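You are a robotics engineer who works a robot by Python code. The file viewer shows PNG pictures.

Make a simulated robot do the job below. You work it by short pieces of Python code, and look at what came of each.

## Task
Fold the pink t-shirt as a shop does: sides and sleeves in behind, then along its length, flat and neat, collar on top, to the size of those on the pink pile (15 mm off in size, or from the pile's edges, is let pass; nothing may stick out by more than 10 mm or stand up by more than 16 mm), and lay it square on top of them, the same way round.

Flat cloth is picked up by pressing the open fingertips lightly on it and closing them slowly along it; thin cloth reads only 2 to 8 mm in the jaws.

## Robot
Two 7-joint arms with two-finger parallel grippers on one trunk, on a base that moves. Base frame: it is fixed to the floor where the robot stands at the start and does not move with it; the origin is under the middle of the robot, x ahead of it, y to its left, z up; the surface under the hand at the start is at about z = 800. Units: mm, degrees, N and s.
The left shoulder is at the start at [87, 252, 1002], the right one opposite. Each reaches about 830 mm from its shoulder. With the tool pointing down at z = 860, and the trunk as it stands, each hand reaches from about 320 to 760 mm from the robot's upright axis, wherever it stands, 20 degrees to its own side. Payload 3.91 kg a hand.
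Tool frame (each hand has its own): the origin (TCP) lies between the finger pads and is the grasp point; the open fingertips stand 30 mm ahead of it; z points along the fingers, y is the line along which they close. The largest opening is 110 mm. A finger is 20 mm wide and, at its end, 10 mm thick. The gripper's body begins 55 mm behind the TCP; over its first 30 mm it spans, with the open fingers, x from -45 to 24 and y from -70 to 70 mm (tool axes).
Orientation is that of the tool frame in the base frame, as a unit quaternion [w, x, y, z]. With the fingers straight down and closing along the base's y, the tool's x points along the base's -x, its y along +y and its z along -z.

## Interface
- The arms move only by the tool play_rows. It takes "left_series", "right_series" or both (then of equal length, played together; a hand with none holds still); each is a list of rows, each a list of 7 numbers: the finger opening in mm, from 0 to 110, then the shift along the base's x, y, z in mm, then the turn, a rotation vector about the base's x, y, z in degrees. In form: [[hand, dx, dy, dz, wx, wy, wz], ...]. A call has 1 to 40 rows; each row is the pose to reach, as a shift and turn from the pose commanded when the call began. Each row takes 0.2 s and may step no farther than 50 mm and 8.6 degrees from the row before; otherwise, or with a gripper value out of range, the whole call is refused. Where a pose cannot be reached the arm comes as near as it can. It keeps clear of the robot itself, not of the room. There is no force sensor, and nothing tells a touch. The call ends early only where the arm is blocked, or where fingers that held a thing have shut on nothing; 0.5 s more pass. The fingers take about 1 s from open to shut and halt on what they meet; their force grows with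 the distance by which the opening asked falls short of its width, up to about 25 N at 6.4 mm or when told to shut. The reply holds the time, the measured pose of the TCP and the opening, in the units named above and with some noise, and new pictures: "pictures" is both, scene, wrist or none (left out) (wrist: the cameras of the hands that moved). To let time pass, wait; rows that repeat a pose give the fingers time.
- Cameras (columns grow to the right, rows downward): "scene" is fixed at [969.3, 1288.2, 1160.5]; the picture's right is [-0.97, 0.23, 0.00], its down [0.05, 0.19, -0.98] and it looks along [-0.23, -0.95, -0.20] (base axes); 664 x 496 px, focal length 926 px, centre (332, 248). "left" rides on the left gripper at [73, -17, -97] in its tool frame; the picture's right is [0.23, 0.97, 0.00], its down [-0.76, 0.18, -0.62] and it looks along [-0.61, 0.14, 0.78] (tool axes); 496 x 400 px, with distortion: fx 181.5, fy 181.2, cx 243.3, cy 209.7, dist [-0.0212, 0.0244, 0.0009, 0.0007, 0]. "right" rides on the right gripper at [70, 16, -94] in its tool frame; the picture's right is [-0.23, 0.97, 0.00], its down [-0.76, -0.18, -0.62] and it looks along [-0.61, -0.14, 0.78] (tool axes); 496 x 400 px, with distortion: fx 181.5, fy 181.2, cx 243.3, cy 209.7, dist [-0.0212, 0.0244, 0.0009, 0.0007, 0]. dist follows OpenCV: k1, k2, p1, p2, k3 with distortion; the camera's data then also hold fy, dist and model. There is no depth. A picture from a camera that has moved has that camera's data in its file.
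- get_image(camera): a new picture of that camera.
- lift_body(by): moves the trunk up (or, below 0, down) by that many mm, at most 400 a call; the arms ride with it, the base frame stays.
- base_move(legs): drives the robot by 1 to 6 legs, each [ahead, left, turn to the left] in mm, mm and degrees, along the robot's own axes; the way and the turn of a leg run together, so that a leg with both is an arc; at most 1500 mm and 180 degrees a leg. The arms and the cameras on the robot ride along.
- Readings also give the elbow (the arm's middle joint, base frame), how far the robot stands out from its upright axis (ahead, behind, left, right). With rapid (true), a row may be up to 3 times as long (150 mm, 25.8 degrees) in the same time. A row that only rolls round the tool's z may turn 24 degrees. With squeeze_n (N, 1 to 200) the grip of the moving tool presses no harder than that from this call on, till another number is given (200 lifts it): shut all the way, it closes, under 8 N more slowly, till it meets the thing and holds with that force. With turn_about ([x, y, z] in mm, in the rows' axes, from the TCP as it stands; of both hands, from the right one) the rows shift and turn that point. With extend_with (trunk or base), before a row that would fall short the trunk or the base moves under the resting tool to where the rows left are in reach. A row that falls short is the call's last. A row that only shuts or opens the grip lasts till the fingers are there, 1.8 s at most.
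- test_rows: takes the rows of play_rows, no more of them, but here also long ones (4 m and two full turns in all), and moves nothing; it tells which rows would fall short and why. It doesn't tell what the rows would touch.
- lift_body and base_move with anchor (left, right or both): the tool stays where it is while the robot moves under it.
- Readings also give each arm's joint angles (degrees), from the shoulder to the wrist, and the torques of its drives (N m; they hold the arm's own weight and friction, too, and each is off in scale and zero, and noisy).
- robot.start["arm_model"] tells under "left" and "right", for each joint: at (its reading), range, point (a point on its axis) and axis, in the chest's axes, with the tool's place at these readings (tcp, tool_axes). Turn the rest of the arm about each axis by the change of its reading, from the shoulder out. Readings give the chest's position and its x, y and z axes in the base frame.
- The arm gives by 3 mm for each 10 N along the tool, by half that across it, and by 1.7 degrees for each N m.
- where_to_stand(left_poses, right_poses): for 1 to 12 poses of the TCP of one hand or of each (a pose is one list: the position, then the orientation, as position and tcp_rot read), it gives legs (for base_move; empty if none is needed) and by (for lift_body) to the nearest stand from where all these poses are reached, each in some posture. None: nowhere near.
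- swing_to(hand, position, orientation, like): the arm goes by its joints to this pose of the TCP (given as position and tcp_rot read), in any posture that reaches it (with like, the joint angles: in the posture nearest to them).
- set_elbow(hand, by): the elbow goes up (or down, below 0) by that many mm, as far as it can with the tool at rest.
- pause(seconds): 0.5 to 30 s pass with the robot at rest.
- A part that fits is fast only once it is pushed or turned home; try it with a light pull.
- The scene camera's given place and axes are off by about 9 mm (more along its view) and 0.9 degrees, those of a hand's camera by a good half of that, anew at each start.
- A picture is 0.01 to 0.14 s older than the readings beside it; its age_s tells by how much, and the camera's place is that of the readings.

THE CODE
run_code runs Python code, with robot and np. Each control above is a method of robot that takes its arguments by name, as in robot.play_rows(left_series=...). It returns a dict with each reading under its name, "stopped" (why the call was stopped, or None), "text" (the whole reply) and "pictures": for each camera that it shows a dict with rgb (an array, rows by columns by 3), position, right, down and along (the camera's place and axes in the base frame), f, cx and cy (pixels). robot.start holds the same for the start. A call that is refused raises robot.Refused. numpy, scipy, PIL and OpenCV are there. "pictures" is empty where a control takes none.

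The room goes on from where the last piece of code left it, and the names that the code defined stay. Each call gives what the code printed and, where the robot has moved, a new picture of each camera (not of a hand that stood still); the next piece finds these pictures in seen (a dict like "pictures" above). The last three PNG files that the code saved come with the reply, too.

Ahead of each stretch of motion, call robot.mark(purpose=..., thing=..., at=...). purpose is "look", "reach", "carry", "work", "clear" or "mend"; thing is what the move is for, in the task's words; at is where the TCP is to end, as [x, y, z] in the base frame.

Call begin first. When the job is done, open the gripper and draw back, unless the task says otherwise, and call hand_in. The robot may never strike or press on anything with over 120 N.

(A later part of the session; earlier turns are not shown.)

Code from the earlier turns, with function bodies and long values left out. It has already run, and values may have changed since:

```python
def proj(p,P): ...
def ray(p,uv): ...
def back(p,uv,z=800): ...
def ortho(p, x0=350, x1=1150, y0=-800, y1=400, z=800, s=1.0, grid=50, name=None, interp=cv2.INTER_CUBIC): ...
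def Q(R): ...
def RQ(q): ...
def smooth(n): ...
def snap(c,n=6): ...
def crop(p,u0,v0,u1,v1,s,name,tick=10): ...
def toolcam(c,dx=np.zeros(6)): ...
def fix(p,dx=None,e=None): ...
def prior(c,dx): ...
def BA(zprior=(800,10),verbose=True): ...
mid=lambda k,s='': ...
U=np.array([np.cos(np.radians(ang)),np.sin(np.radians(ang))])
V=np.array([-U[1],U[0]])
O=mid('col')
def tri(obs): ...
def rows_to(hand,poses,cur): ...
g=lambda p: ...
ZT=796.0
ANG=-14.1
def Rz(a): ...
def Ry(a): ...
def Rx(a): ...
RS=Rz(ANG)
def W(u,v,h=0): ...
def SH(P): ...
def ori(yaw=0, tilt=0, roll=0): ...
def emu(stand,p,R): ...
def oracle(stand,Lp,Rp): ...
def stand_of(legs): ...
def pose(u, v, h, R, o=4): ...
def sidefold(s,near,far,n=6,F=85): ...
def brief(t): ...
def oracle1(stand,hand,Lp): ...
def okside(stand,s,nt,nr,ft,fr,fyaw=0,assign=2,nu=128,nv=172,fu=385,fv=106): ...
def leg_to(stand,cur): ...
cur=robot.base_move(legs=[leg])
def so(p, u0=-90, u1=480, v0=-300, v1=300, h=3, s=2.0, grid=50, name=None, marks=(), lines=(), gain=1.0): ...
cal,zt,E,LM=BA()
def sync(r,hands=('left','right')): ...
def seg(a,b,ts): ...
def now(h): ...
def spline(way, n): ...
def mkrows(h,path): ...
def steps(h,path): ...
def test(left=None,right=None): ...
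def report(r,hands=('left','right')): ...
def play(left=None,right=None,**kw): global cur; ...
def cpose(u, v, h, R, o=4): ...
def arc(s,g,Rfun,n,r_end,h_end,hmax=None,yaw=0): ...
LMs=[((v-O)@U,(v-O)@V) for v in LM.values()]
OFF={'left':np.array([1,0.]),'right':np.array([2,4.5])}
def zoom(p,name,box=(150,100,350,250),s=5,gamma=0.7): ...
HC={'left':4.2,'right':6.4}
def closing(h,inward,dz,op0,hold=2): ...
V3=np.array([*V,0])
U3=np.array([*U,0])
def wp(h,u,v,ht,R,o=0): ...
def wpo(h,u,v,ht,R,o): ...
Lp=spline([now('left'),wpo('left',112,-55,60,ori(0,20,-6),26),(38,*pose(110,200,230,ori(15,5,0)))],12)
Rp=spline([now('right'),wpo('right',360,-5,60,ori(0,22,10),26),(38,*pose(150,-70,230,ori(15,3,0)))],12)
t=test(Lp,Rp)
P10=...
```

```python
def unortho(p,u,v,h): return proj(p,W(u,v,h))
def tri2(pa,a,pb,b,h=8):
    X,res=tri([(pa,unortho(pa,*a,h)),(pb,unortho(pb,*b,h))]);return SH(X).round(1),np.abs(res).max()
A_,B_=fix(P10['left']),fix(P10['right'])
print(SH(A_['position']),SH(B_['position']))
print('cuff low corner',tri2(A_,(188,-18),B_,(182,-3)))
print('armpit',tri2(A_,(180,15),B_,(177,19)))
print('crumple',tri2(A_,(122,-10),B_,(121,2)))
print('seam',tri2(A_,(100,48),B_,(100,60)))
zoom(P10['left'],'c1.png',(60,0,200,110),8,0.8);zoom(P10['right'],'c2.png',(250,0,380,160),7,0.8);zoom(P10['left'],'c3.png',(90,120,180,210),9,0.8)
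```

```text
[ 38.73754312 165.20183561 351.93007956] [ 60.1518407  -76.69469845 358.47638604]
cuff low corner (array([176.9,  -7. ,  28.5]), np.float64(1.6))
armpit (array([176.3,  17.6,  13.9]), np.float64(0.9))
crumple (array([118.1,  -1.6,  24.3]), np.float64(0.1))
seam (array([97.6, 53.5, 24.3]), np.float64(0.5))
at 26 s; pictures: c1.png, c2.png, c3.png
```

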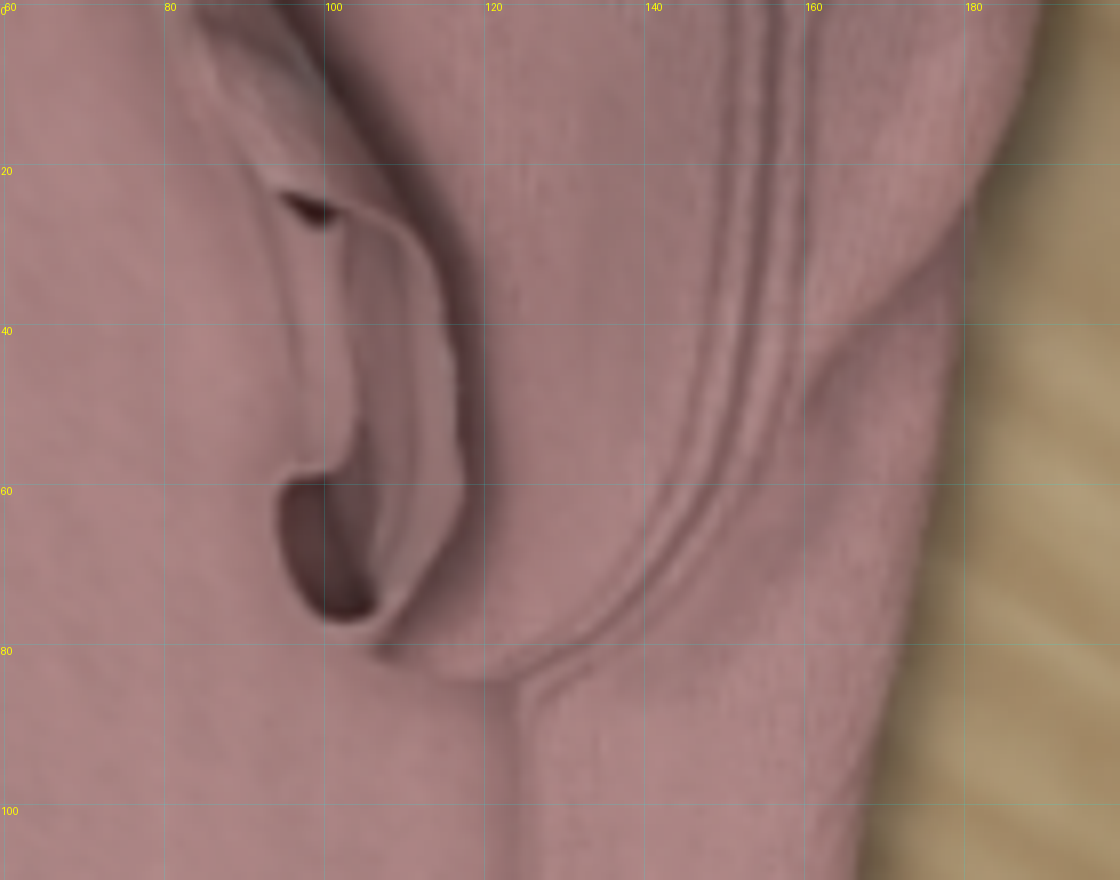

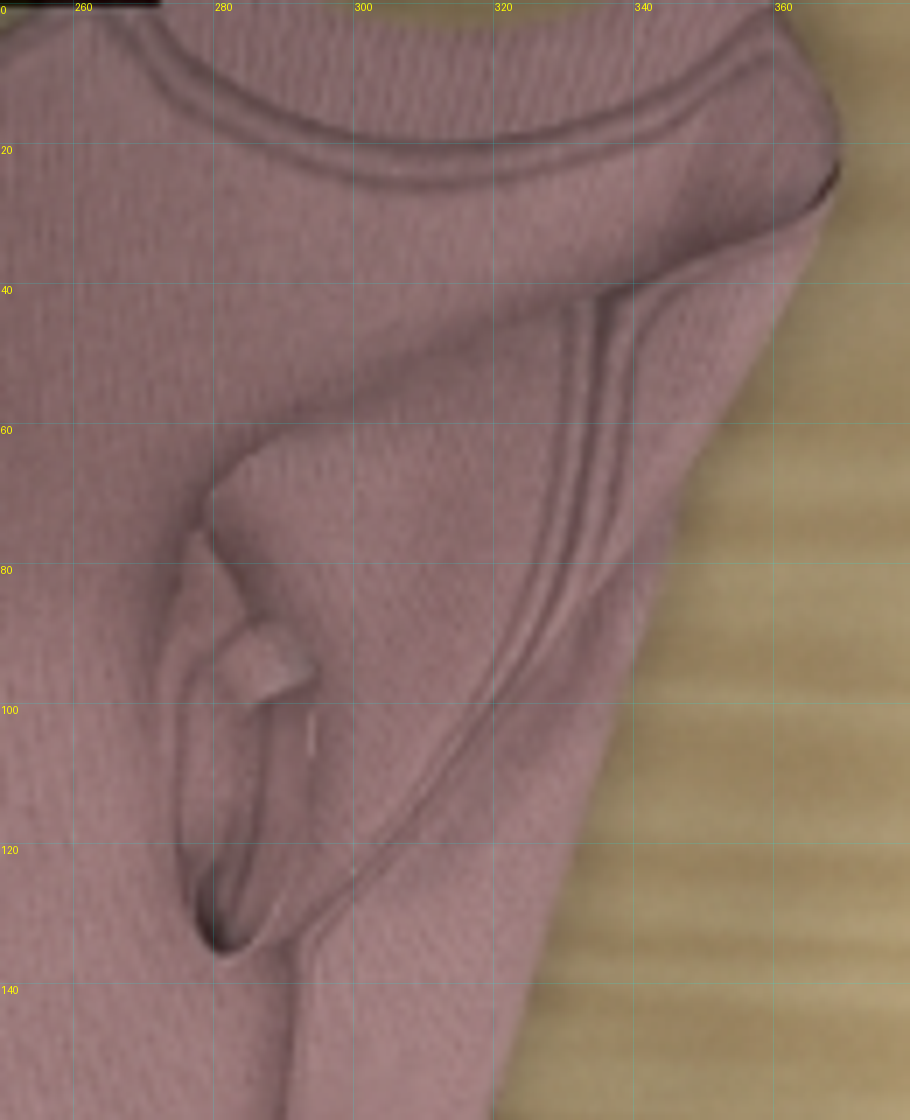

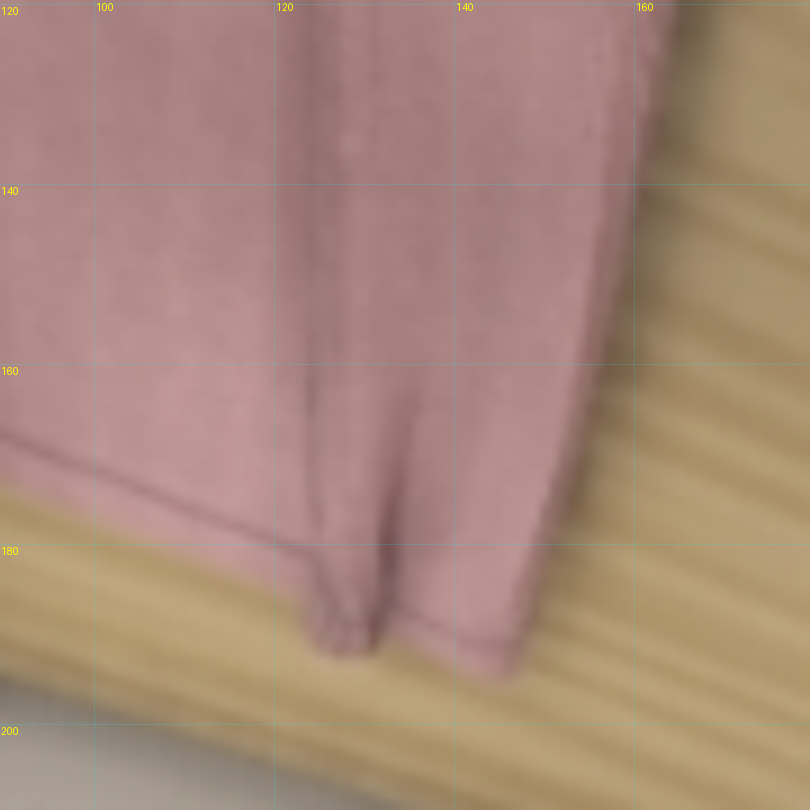

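```python
robot.mark(purpose='mend',thing='turned-up left cuff of the pink t-shirt',at=list(map(float,pose(128,-6,14,ori(0,0,0))[0])))
Rp=spline([now('right'),(50,*pose(130,-12,110,ori(4,0,0))),(50,*pose(128,-6,48,ori(0,0,0)))],8)
t=test(None,Rp);print(t,steps('right',Rp))
if t.startswith('every'):
    r=play(None,Rp)
    P11={c:snap(c) for c in('left','right')}
    so(fix(P11['right']),name='c1.png',marks=LMs,s=4.5,u0=20,u1=220,v0=-110,v1=110,h=22,grid=20,gain=1.3)
    zoom(P11['right'],'c2.png',(130,20,380,240),4,0.8)
```

```text
every row is in reach (np.float64(30.282487010508177), np.float64(2.5701517644673357))
clock 27.9 stopped None
right tip [128.5  -5.4  47.5] err [ 0.7  0.5 -0.5] rot err [-0.2  0.3 -0.2] open 49.5 
   q [143.3, 27.5, -100.6, 106.9, 104.7, -83.6, 98.1] tau [16.81, 1.37, 8.08, -1.17, -0.11, -0.22, 0.05] elbow [672.0, -456.8, 1091.0]
at 28 s; pictures: scene, right, c1.png, c2.png
```

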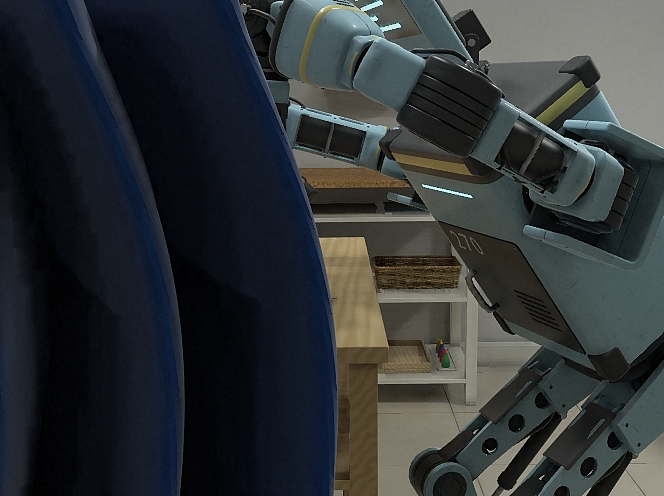

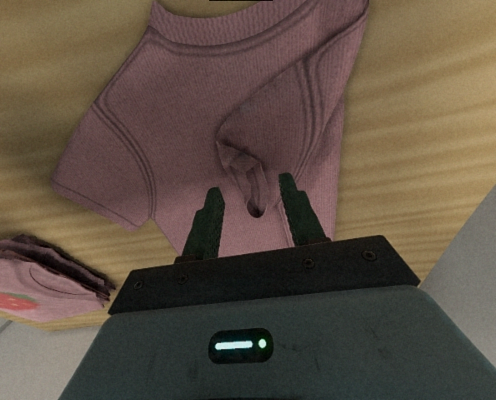

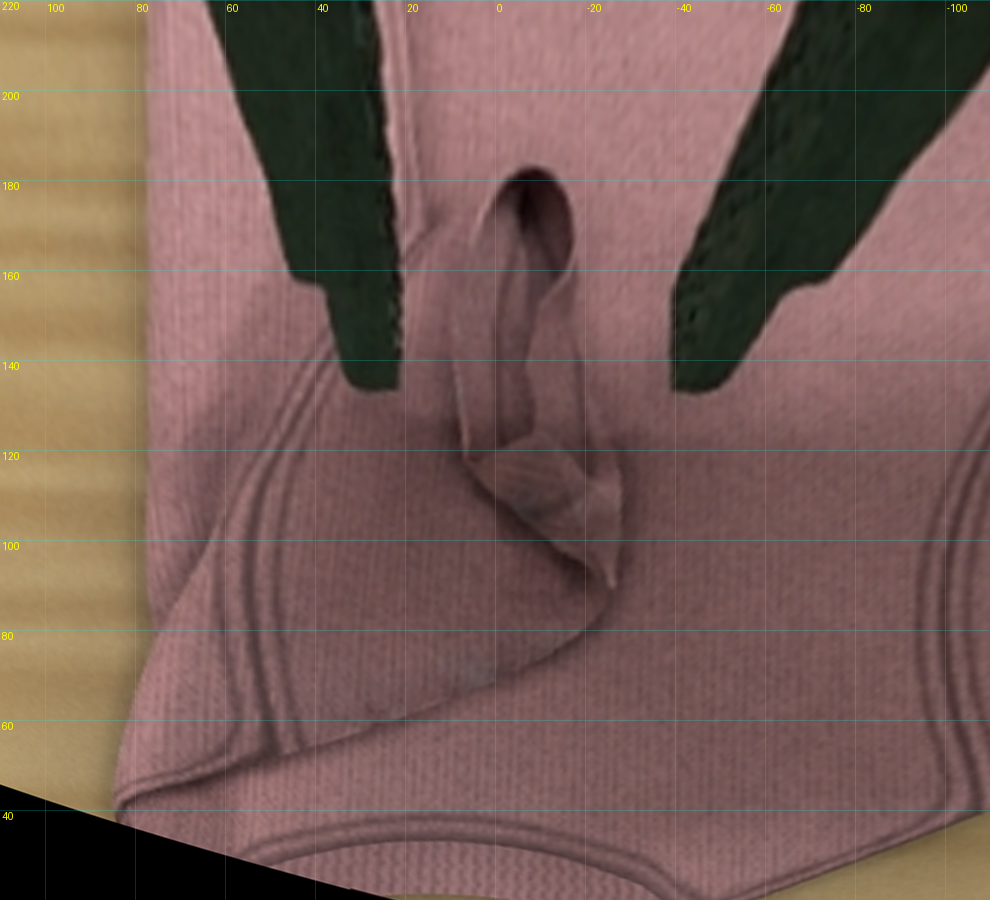

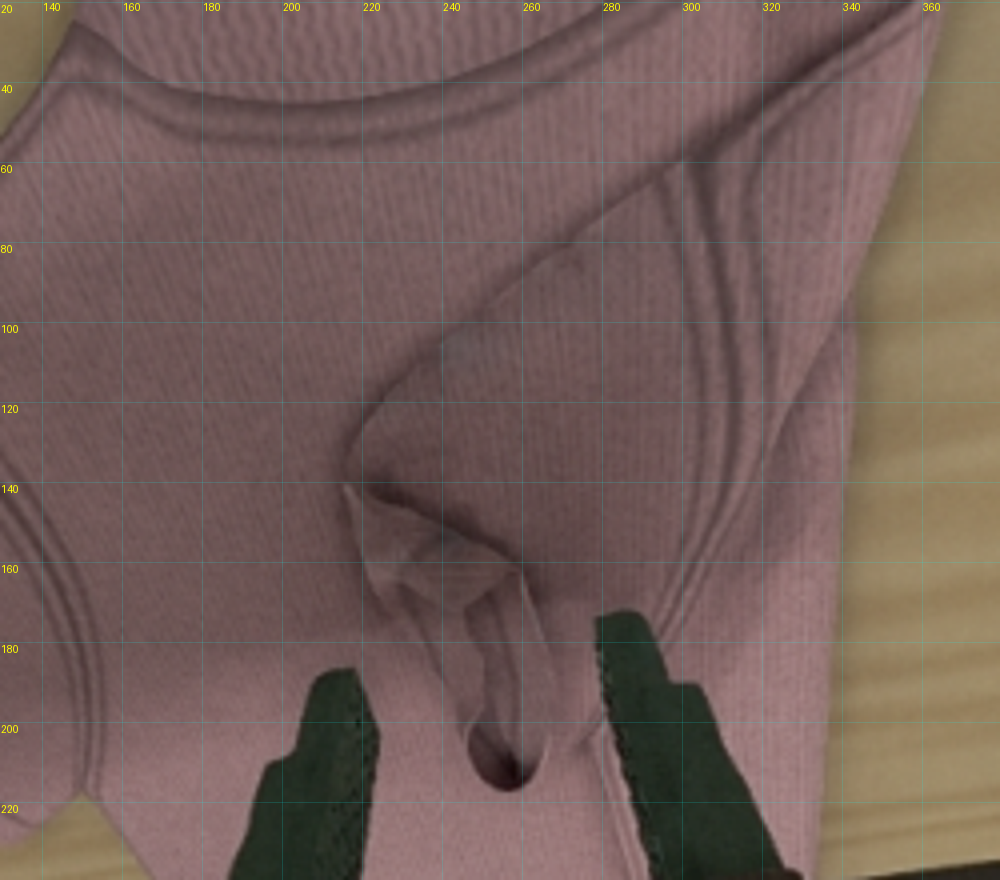

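```python
from scipy.ndimage import gaussian_filter as gf_
def sweep(views,box,hs,s=1.0,win=5,hp=5):
    sc=[]
    for h in hs:
        G=[]
        for p in views:
            o=so(p,*box,h=h,s=s).astype(float);m=o.sum(-1)>0
            g=np.log(o.mean(-1)+5);g=gf_(g,1.0*s)-gf_(g,hp*s);G.append(g*m)
        t=0;n=0
        for i in range(len(G)):
            for j in range(i):
                t=t+gf_(G[i]*G[j],win*s)/np.sqrt((gf_(G[i]**2,win*s)+2e-5)*(gf_(G[j]**2,win*s)+2e-5));n+=1
        sc.append(t/n)
    sc=np.array(sc);return np.array(hs)[sc.argmax(0)],sc.max(0)
def showh(H,C,box,s=1.0,step=10,thr=0.5):
    u0,u1,v0,v1=box;vs=list(range(int(v1)-step//2,int(v0),-step))
    print('     '+' '.join(f'{v:4d}' for v in vs))
    for u in range(int(u1)-step//2,int(u0),-step):
        print(f'{u:4d} '+' '.join((f'{H[int((u1-u)*s),int((v1-v)*s)]:4.0f}' if C[int((u1-u)*s),int((v1-v)*s)]>thr else '   .') for v in vs))
box=(20,200,-50,100)
H,C=sweep([fix(P10['right']),fix(P11['right'])],box,np.arange(0,50,1.));showh(H,C,box,thr=.7)
H,C=sweep([fix(P10['right']),fix(P10['left'])],box,np.arange(0,50,1.));showh(H,C,box,thr=.55)
```

```text
95   85   75   65   55   45   35   25   15    5   -5  -15  -25  -35  -45
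 195    4    4   31    .    .    .    .    .    .    .    .    .    .    .    .
 185    5    6    9    .    .    .    .    .    .    .    .   31    .    .    .
 175    5    4   10    .    .    .    .    .    .    .    .   30   28    .    .
 165    6    6   11    .    .    .    .    .    .    .   18    .    .    .    .
 155    4    6   17    .    .    .    .    .    .    .   12    .    .    .    .
 145    6    4    8   24    .    .    .    .    .   14   13    9    8    .    .
 135    0    4   16   25    .    .    .    .    .    .    .    .    9    .    .
 125    8    9   21   32   48    .    .    .    .    .    .    .    .   11    .
 115    9    9    9   21    6    5    .    .    .    .    .    .    .   14    .
 105    4    9   16   22   11   12    .    .    .    .    .    .    .   16    .
  95   11   11   19   16   16   15    .    .    .    .    .   22    .    .    .
  85   10   13   18   17   17   18    .    .    .    .    .    .    .    .    .
  75   12   19   14   16   16   17    .    .   12    .    .    .    .    .    .
  65    5   23   14   14   14   14   13   13    1    .    .    .    .    .    .
  55    0    4   21    .   10   13    .    .    .    .    .    .    .    .    .
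  45    .    .    .    .    .    .    1    1    4   38   27    8    .    .    .
  35    .    .    .    .    .    .    .    0    4   24   24   18   15   11    7
  25    .    .    .    .    .    .    .    0    2   26   14   15   14   12   10
       95   85   75   65   55   45   35   25   15    5   -5  -15  -25  -35  -45
 195   13   11   11    .    .    .   39   14   13   13    .    .    .    .    .
 185   13   11   12    .    .    .    .   12   12    .    .    .    .    .    .
 175    .   12   13    .    .    .    .    7    7    .    .    .   28    .    .
 165   13   13   14    .    .    .    8    6   35    .    .    .   25    .    .
 155   13   13   13   14    .   11   10    9   38    0    .    .    .    8    .
 145   10   11   12   16    .   12   12   45   18   18    .    .    9    8    .
 135   12   11   12   17    .   13   13   18   19   38   36   36    .    .    .
 125   12   12   13   15    .    .   15    .   21    .    .    .    .    .   15
 115   11   12   15   19    .    .   19    .   20    .    .    .    .    .    .
 105   12   13   16   21   23   22    .    .    .    .    .    .    .    .    .
  95   12    .    .   21   24   23    .    .    .   28    .    .    .    .    .
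  85   10   12    .   24   23    .    .    .    .    .    .    .    .    .    .
  75   15   15   16    .    .    .    .    .    .    .    .    .    .    .    .
  65   17   16    .    .    .    .    .    .    .    .    .    .    .    .    .
  55    .   16   20    .    .    .    .    .    .    .    .    .    .    .    .
  45    .    .    .    .    .    .    .    .    .    .    .    .    .    .    .
  35    .    .    .    .    .    .    .    .    .    .    .    .    .    .    .
  25    .    .    .    .    .    .    .    .    .    .    .    .    .    .    .
at 28 s; pictures: none, as the robot has not moved
```

```python
R0=ori(0,0,0)
Rp=seg(now('right'),(52,*pose(120,-10,14,R0)),[.3,.65,.9,1])
Rp+=seg(Rp[-1],(0,*pose(120,-22,15,R0)),np.linspace(0,1,7)[1:]);Rp+=[Rp[-1]]
r=play(None,Rp)
P12={c:snap(c) for c in('left','right')}
zoom(P12['right'],'c1.png',(130,20,380,240),4,0.8);zoom(P12['left'],'c2.png',(40,0,200,110),6,0.8)
```

```text
clock 30.2 stopped None
right tip [120.2 -22.1  14.9] err [ 0.3 -0.3 -0.1] rot err [ 0.3  0.2 -0.2] open 3.6 
   q [141.5, 30.2, -103.3, 112.0, 101.0, -80.1, 100.2] tau [16.42, 1.14, 7.95, -0.8, -0.08, -0.32, 0.01] elbow [671.0, -471.9, 1077.1]
at 30 s; pictures: scene, right, c1.png, c2.png
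```

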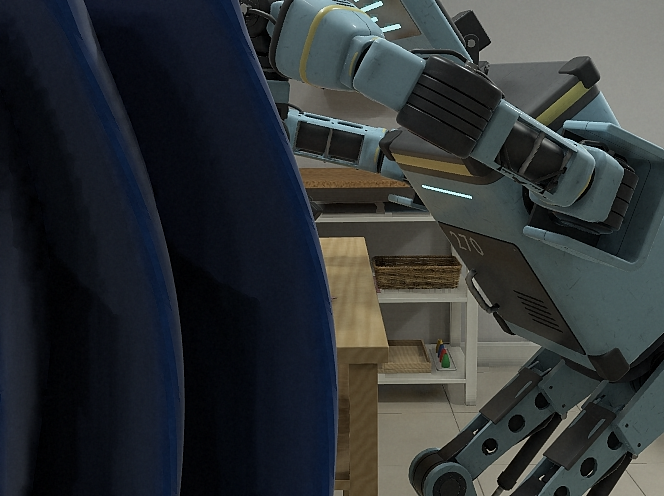

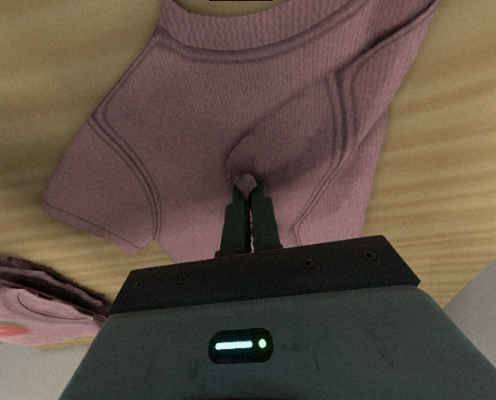

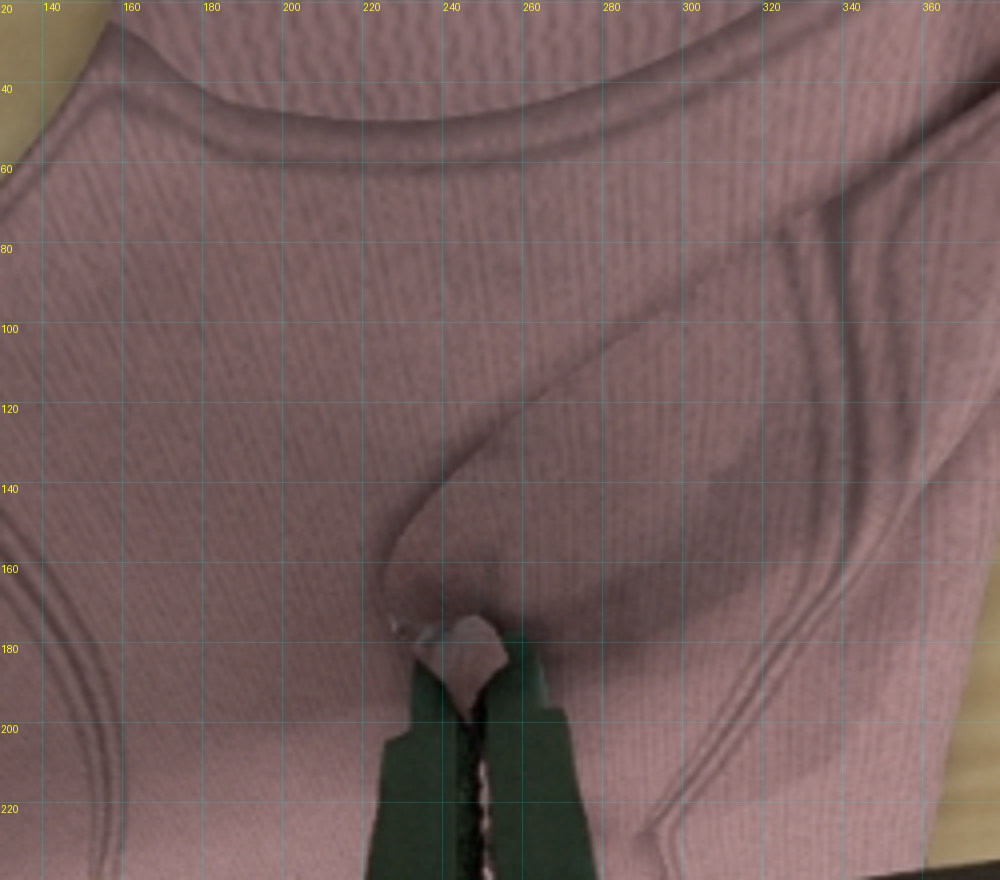

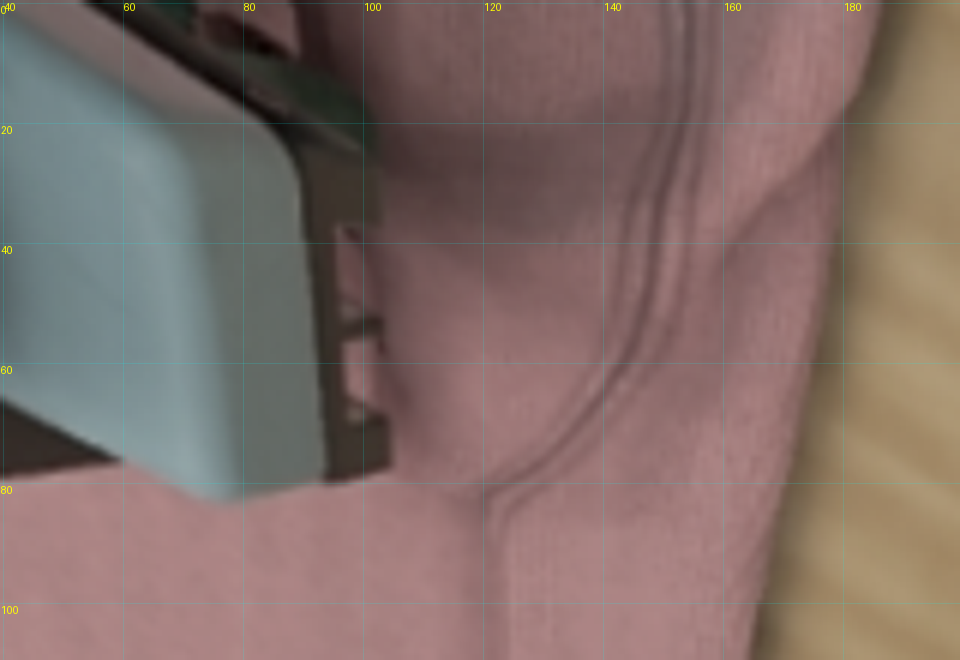

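```python
Rp=spline([now('right'),(0,*pose(118,-27,14,ori(0,0,22))),(0,*pose(116,-31,9,ori(0,0,45)))],7)
Rp+=seg(Rp[-1],(14,*pose(116,-36,7,ori(0,0,45),14)),[.6,1])
Rp+=seg(Rp[-1],(14,*pose(116,-78,7,ori(0,0,32),14)),[.2,.45,.7,.9,1])
t=test(None,Rp);print(t,steps('right',Rp))
if t.startswith('every'):
    r=play(None,Rp)
    P13={c:snap(c) for c in('left','right')}
    zoom(P13['right'],'c1.png',(130,20,430,240),4,0.8);zoom(P13['left'],'c2.png',(40,0,200,110),6,0.8)
```

```text
every row is in reach (np.float64(9.18149459364754), np.float64(8.002915451895047))
clock 33.4 stopped None
right tip [116.  -77.5  16.9] err [-0.   0.3  2.3] rot err [ 0.4 -0.4  0.3] open 13.5 
   q [133.3, 63.5, -99.2, 132.9, 90.9, -53.5, 89.5] tau [10.17, -0.15, 5.47, 0.47, -0.14, -0.58, 0.1] elbow [568.9, -627.0, 1019.0]
at 33 s; pictures: scene, right, c1.png, c2.png
```

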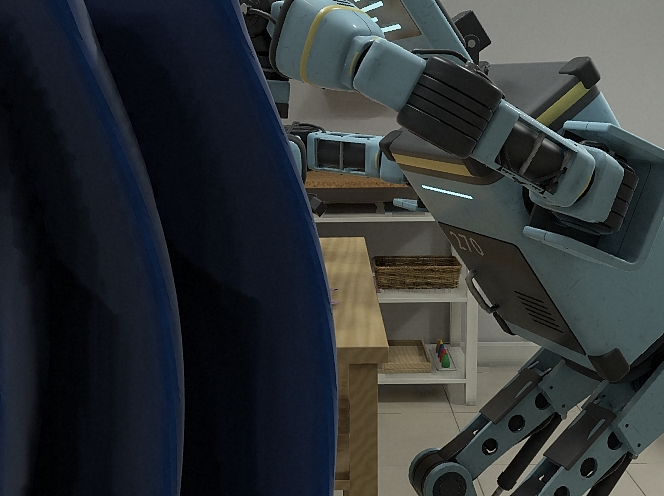

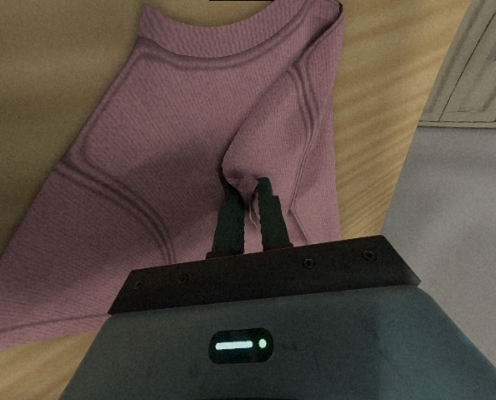

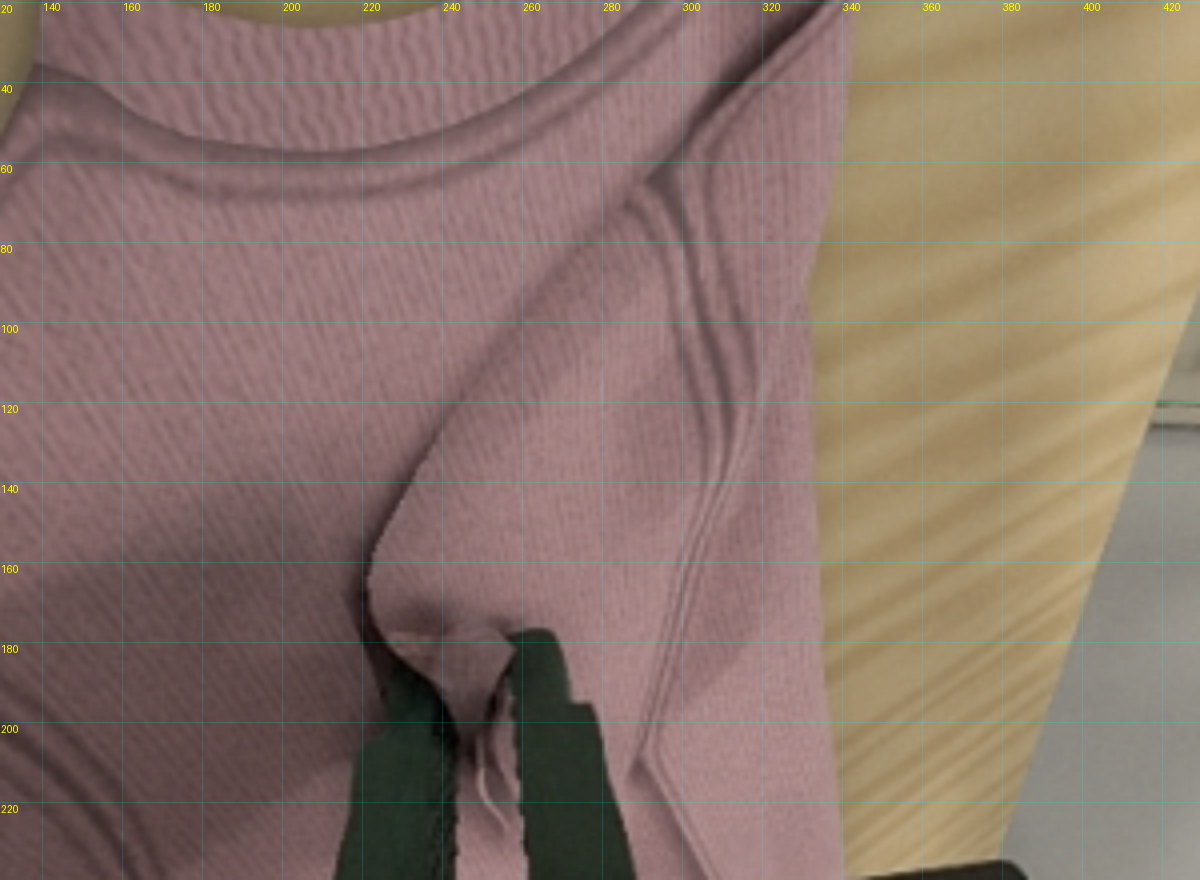

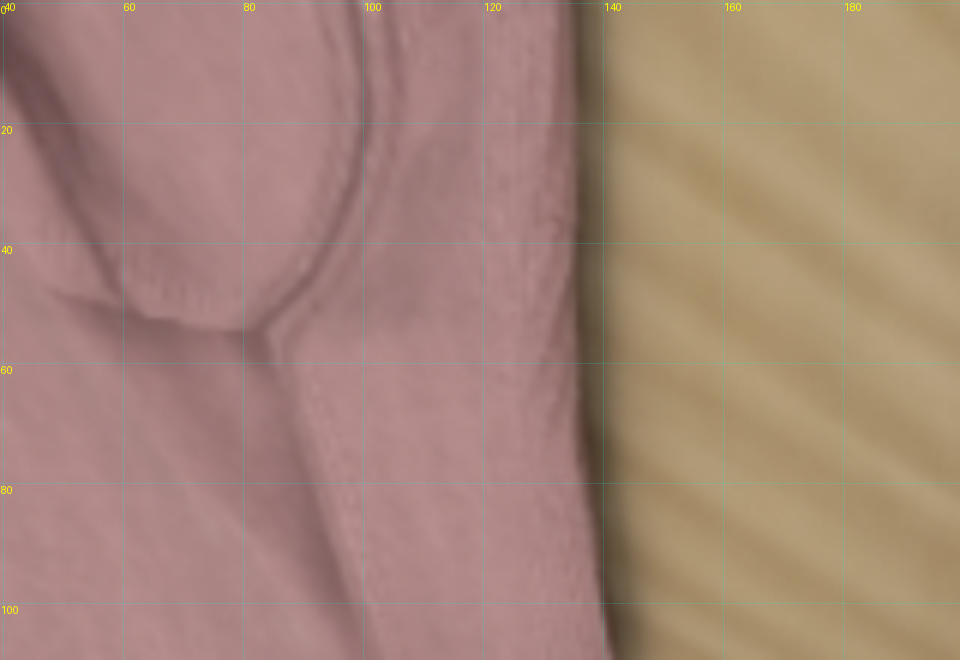

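```python
Rp=spline([now('right'),(18,*pose(116,-80,15,ori(0,0,34),18)),(22,*pose(116,-108,36,ori(0,0,32),22)),(30,*pose(125,-120,120,ori(6,0,15),30)),(38,*pose(150,-110,240,ori(12,3,0),38))],12)
t=test(None,Rp);print(t,steps('right',Rp))
def maps(PP,**kw):
    a=dict(s=2.2,u0=-40,u1=440,v0=-320,v1=140,h=8,grid=20,gain=1.2,marks=LMs);a.update(kw)
    for i,c in enumerate(PP): so(fix(PP[c]),name=f'c{i+1}.png',**a)
if t.startswith('every'):
    r=play(None,Rp)
    P14={c:snap(c) for c in('left','right')}
    maps(P14)
```

```text
every row is in reach (np.float64(25.542659309285355), np.float64(4.881998953584762))
clock 36.4 stopped None
right tip [ 150.4 -110.4  240.7] err [ 0.2 -0.6  0.2] rot err [ 0.2 -0.1  0.2] open 38.3 
   q [157.6, 41.1, -85.9, 102.7, 117.1, -107.1, 75.2] tau [14.5, -1.56, 7.07, -2.46, -0.19, -0.16, 0.09] elbow [613.1, -533.0, 1146.9]
at 36 s; pictures: scene, right, c1.png, c2.png
```

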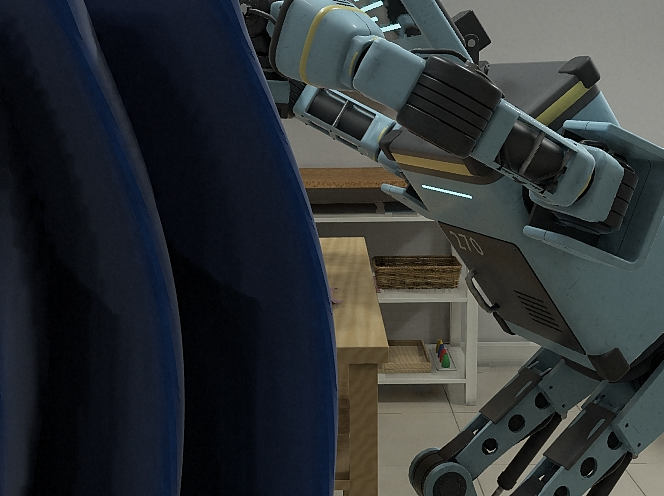

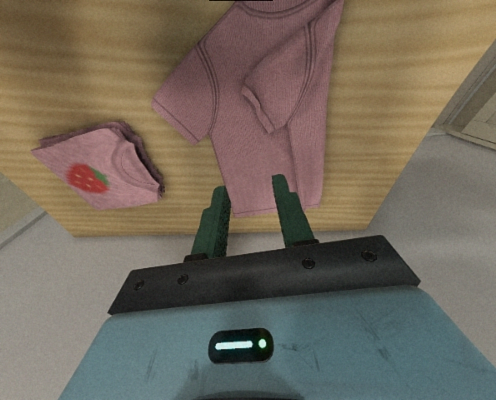

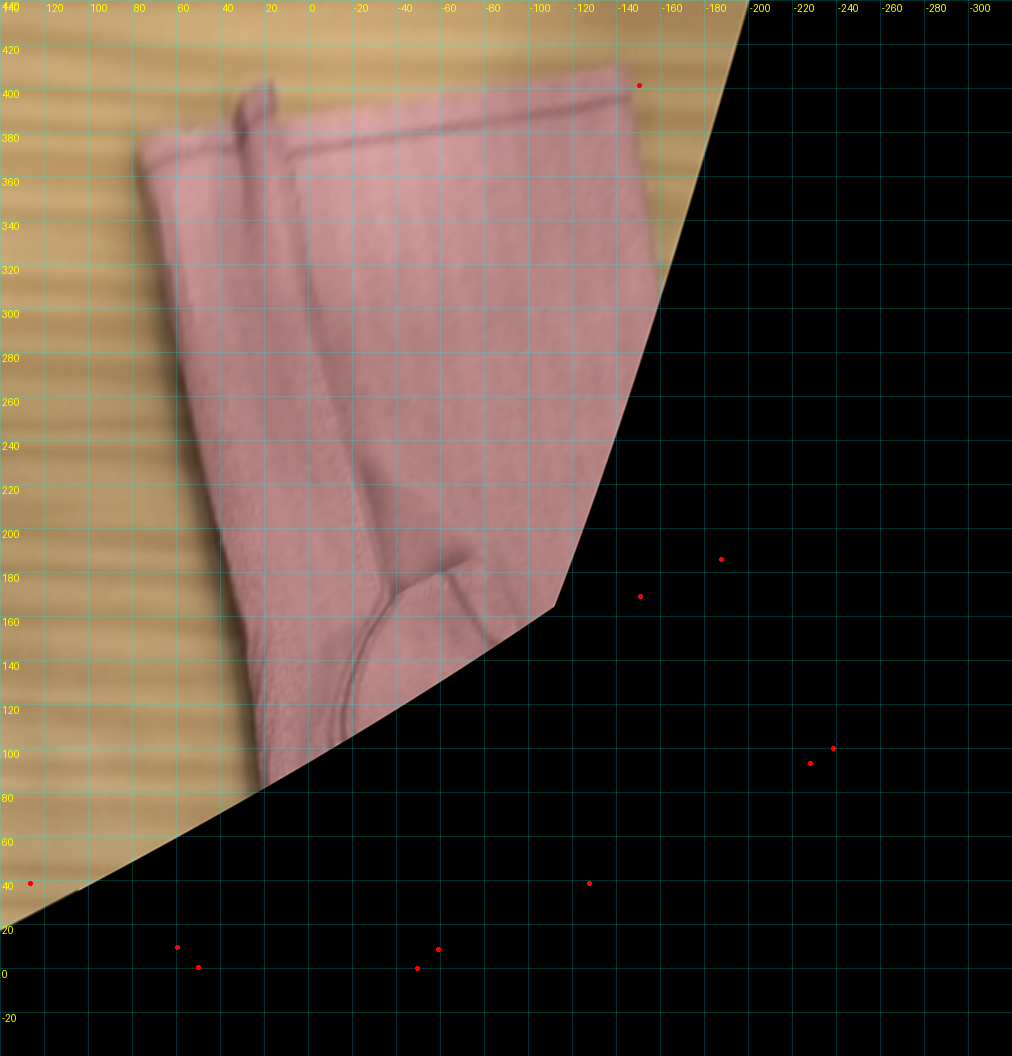

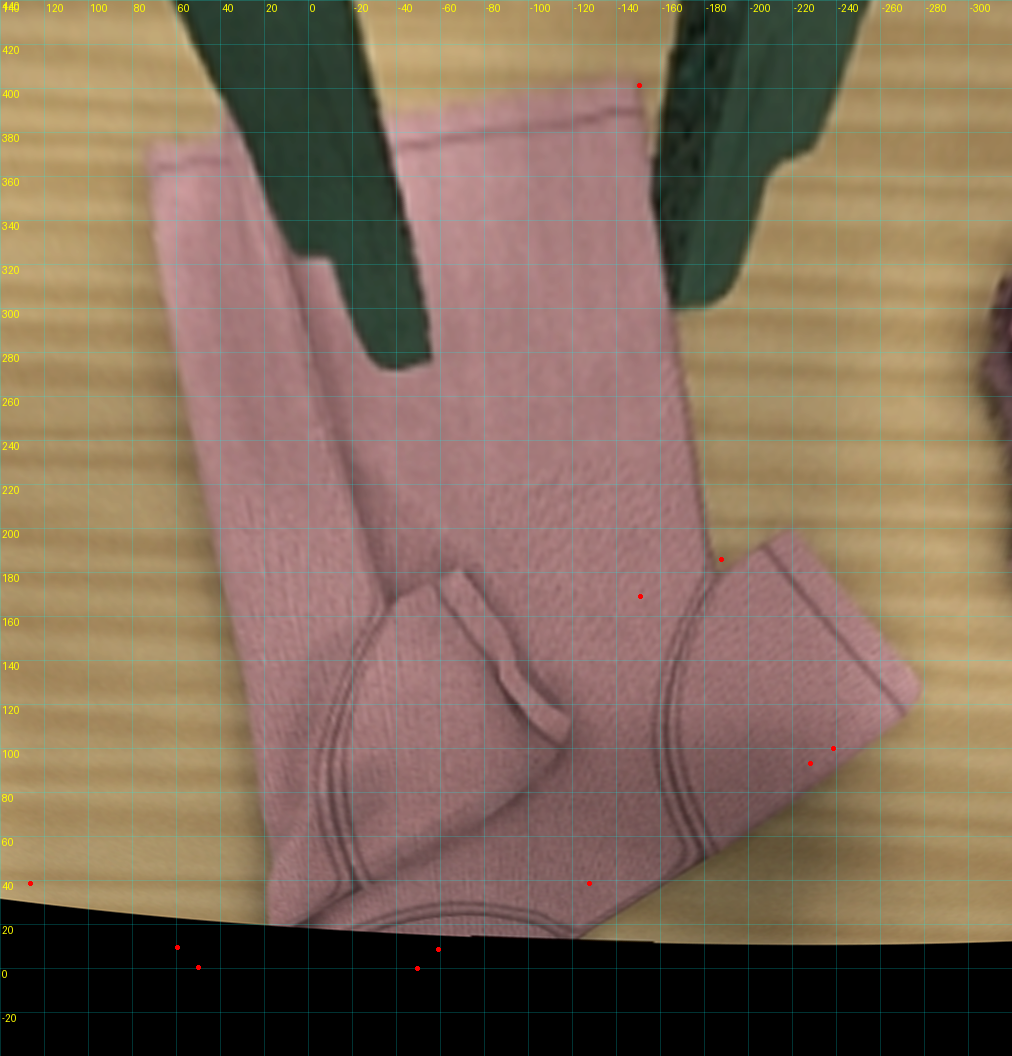

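```python
MAT={k:np.array([(v-O)@U,(v-O)@V]) for k,v in LM.items() if k[0]!='T'}
B_=fix(P14['right']);A_=fix(P14['left'])
seen_=dict(apR=(178,-184),cuRt=(126,-280),cuRb=(201,-219),shR=(50,-182),hemR=(406,-152),nkR=(13,-122),cuRs=(114,-272))
def fitframe(items):
    # items: (material uv, world xy)
    a=np.array([i[0] for i in items]);b=np.array([i[1] for i in items]);am,bm=a.mean(0),b.mean(0)
    Hh=(a-am).T@(b-bm);th=np.arctan2(Hh[0,1]-Hh[1,0],Hh[0,0]+Hh[1,1]);R2=np.array([[np.cos(th),-np.sin(th)],[np.sin(th),np.cos(th)]])
    o=bm-R2@am;print('res',((a@R2.T+o-b)@R2).round(1).tolist());return o,np.degrees(th)
items=[(MAT[k],back(B_,[unortho(B_,*uv,8)],ZT+5)[0,:2]) for k,uv in seen_.items()]
def setframe(o,ang):
    global O,ANG,U,V,RS,U3,V3
    O=np.array(o,float);ANG=float(ang);U=np.array([np.cos(np.radians(ang)),np.sin(np.radians(ang))]);V=np.array([-U[1],U[0]]);RS=Rz(ANG);U3=np.array([*U,0]);V3=np.array([*V,0])
FR0=(O.copy(),ANG)
o,a=fitframe(items);print(o,a);setframe(o,a)
LMs=[tuple(v) for v in MAT.values()]
TA=-13.25;TU=np.array([np.cos(np.radians(TA)),np.sin(np.radians(TA))]);TV=np.array([-TU[1],TU[0]]);TO=LM['Tnl']
def TB(P): d=np.asarray(P,float)[...,:2]-TO;return np.stack([d@TU,d@TV],-1)
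print('robot in table frame',TB(cur['robot x, y, heading']),'in shirt frame',SH([*cur['robot x, y, heading'][:2],0]))
maps(P14,v0=-260,v1=160,h=6,lines=[[(0,80),(410,80)],[(0,-82),(410,-82)]])
```

```text
res [[1.6, -1.8], [-1.3, -1.4], [0.7, -0.5], [-1.6, 0.6], [1.5, 0.3], [-3.3, 3.7], [2.5, -1.0]]
[ 586.10784835 -176.80159331] -5.689715018974209
robot in table frame [-281.65555119 -324.33963014] in shirt frame [-336.27415749   18.25291885 -796.        ]
at 36 s; pictures: c1.png, c2.png
```

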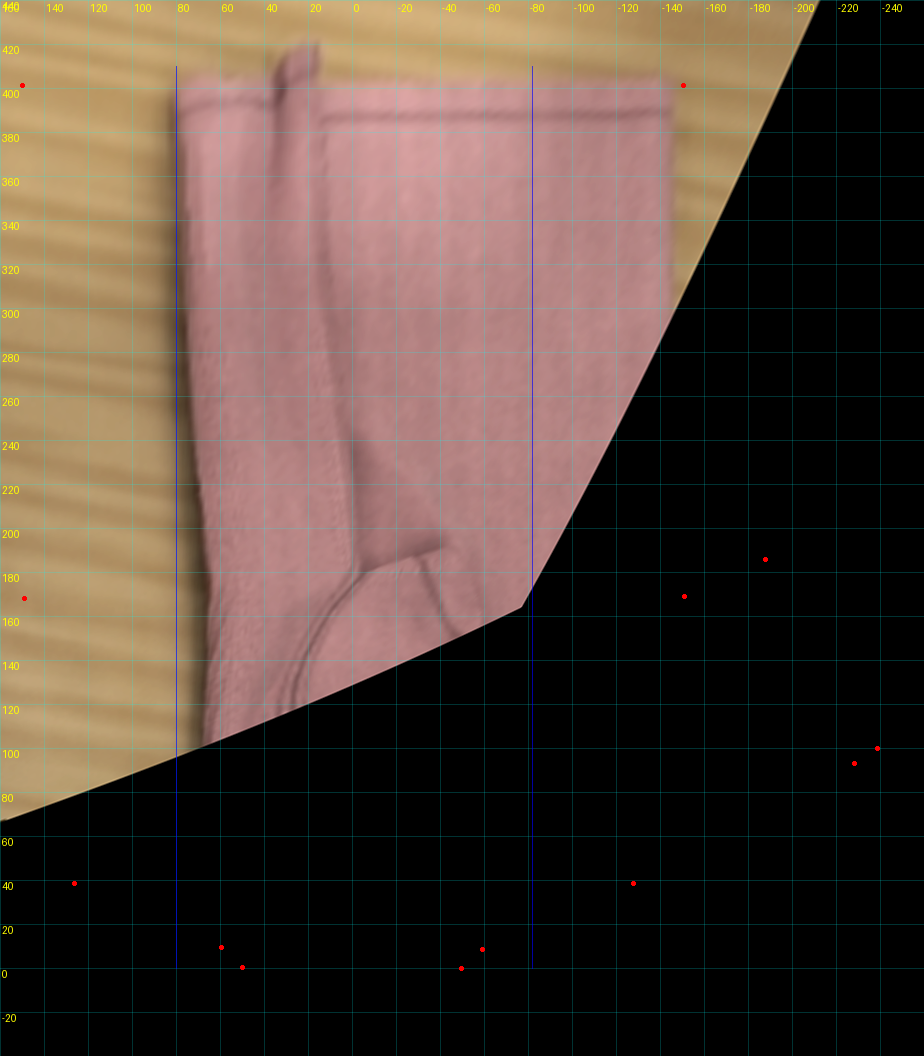

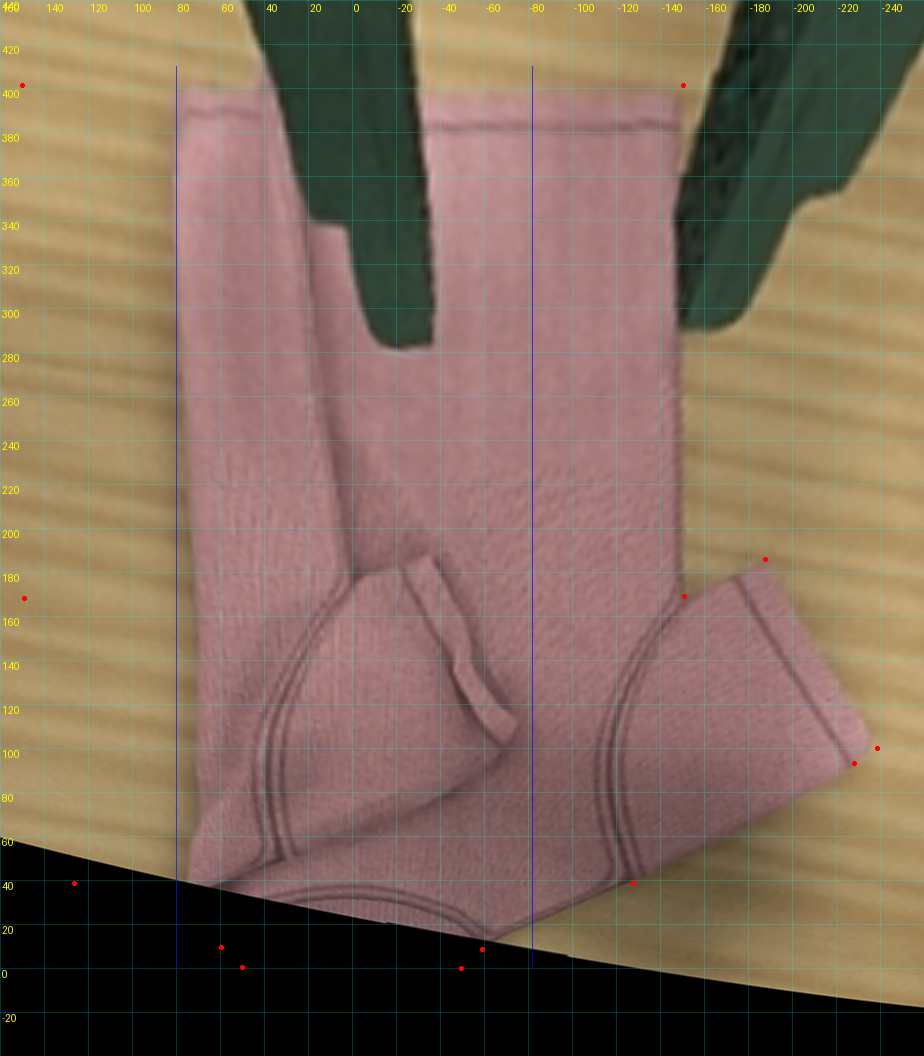

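```python
def pose(u,v,h,R,o=4):
    c=R.apply([[x,y,0] for x in(-10,10) for y in(-o/2-9,o/2+9)])
    return W(u,v,h-c[:,2].min())-R.apply([0,0,30]),R
robot.mark(purpose='mend',thing='left side fold of the pink t-shirt',at=list(map(float,pose(210,20,9,ori())[0])))
R0=ori(0,0,0)
Rp=spline([now('right'),(14,*pose(205,-30,70,R0)),(4,*pose(211,-24,22,R0)),(4,*pose(211,-22,8,R0))],11)
r=play(None,Rp)
P15={c:snap(c) for c in('left','right')}
so(fix(P15['right']),name='c1.png',s=4,u0=90,u1=300,v0=-130,v1=130,h=8,grid=20,gain=1.3,marks=LMs)
zoom(P15['right'],'c2.png',(130,20,430,240),4,0.8)
```

```text
clock 39.4 stopped None
right tip [210.9 -21.9   8.5] err [0.  0.1 0.5] rot err [0.  0.1 0.1] open 3.0 
   q [134.4, 35.6, -98.1, 100.5, 96.7, -85.8, 76.5] tau [17.26, -0.13, 8.06, -0.31, -0.1, -0.3, 0.08] elbow [665.9, -499.8, 1042.9]
at 39 s; pictures: scene, right, c1.png, c2.png
```

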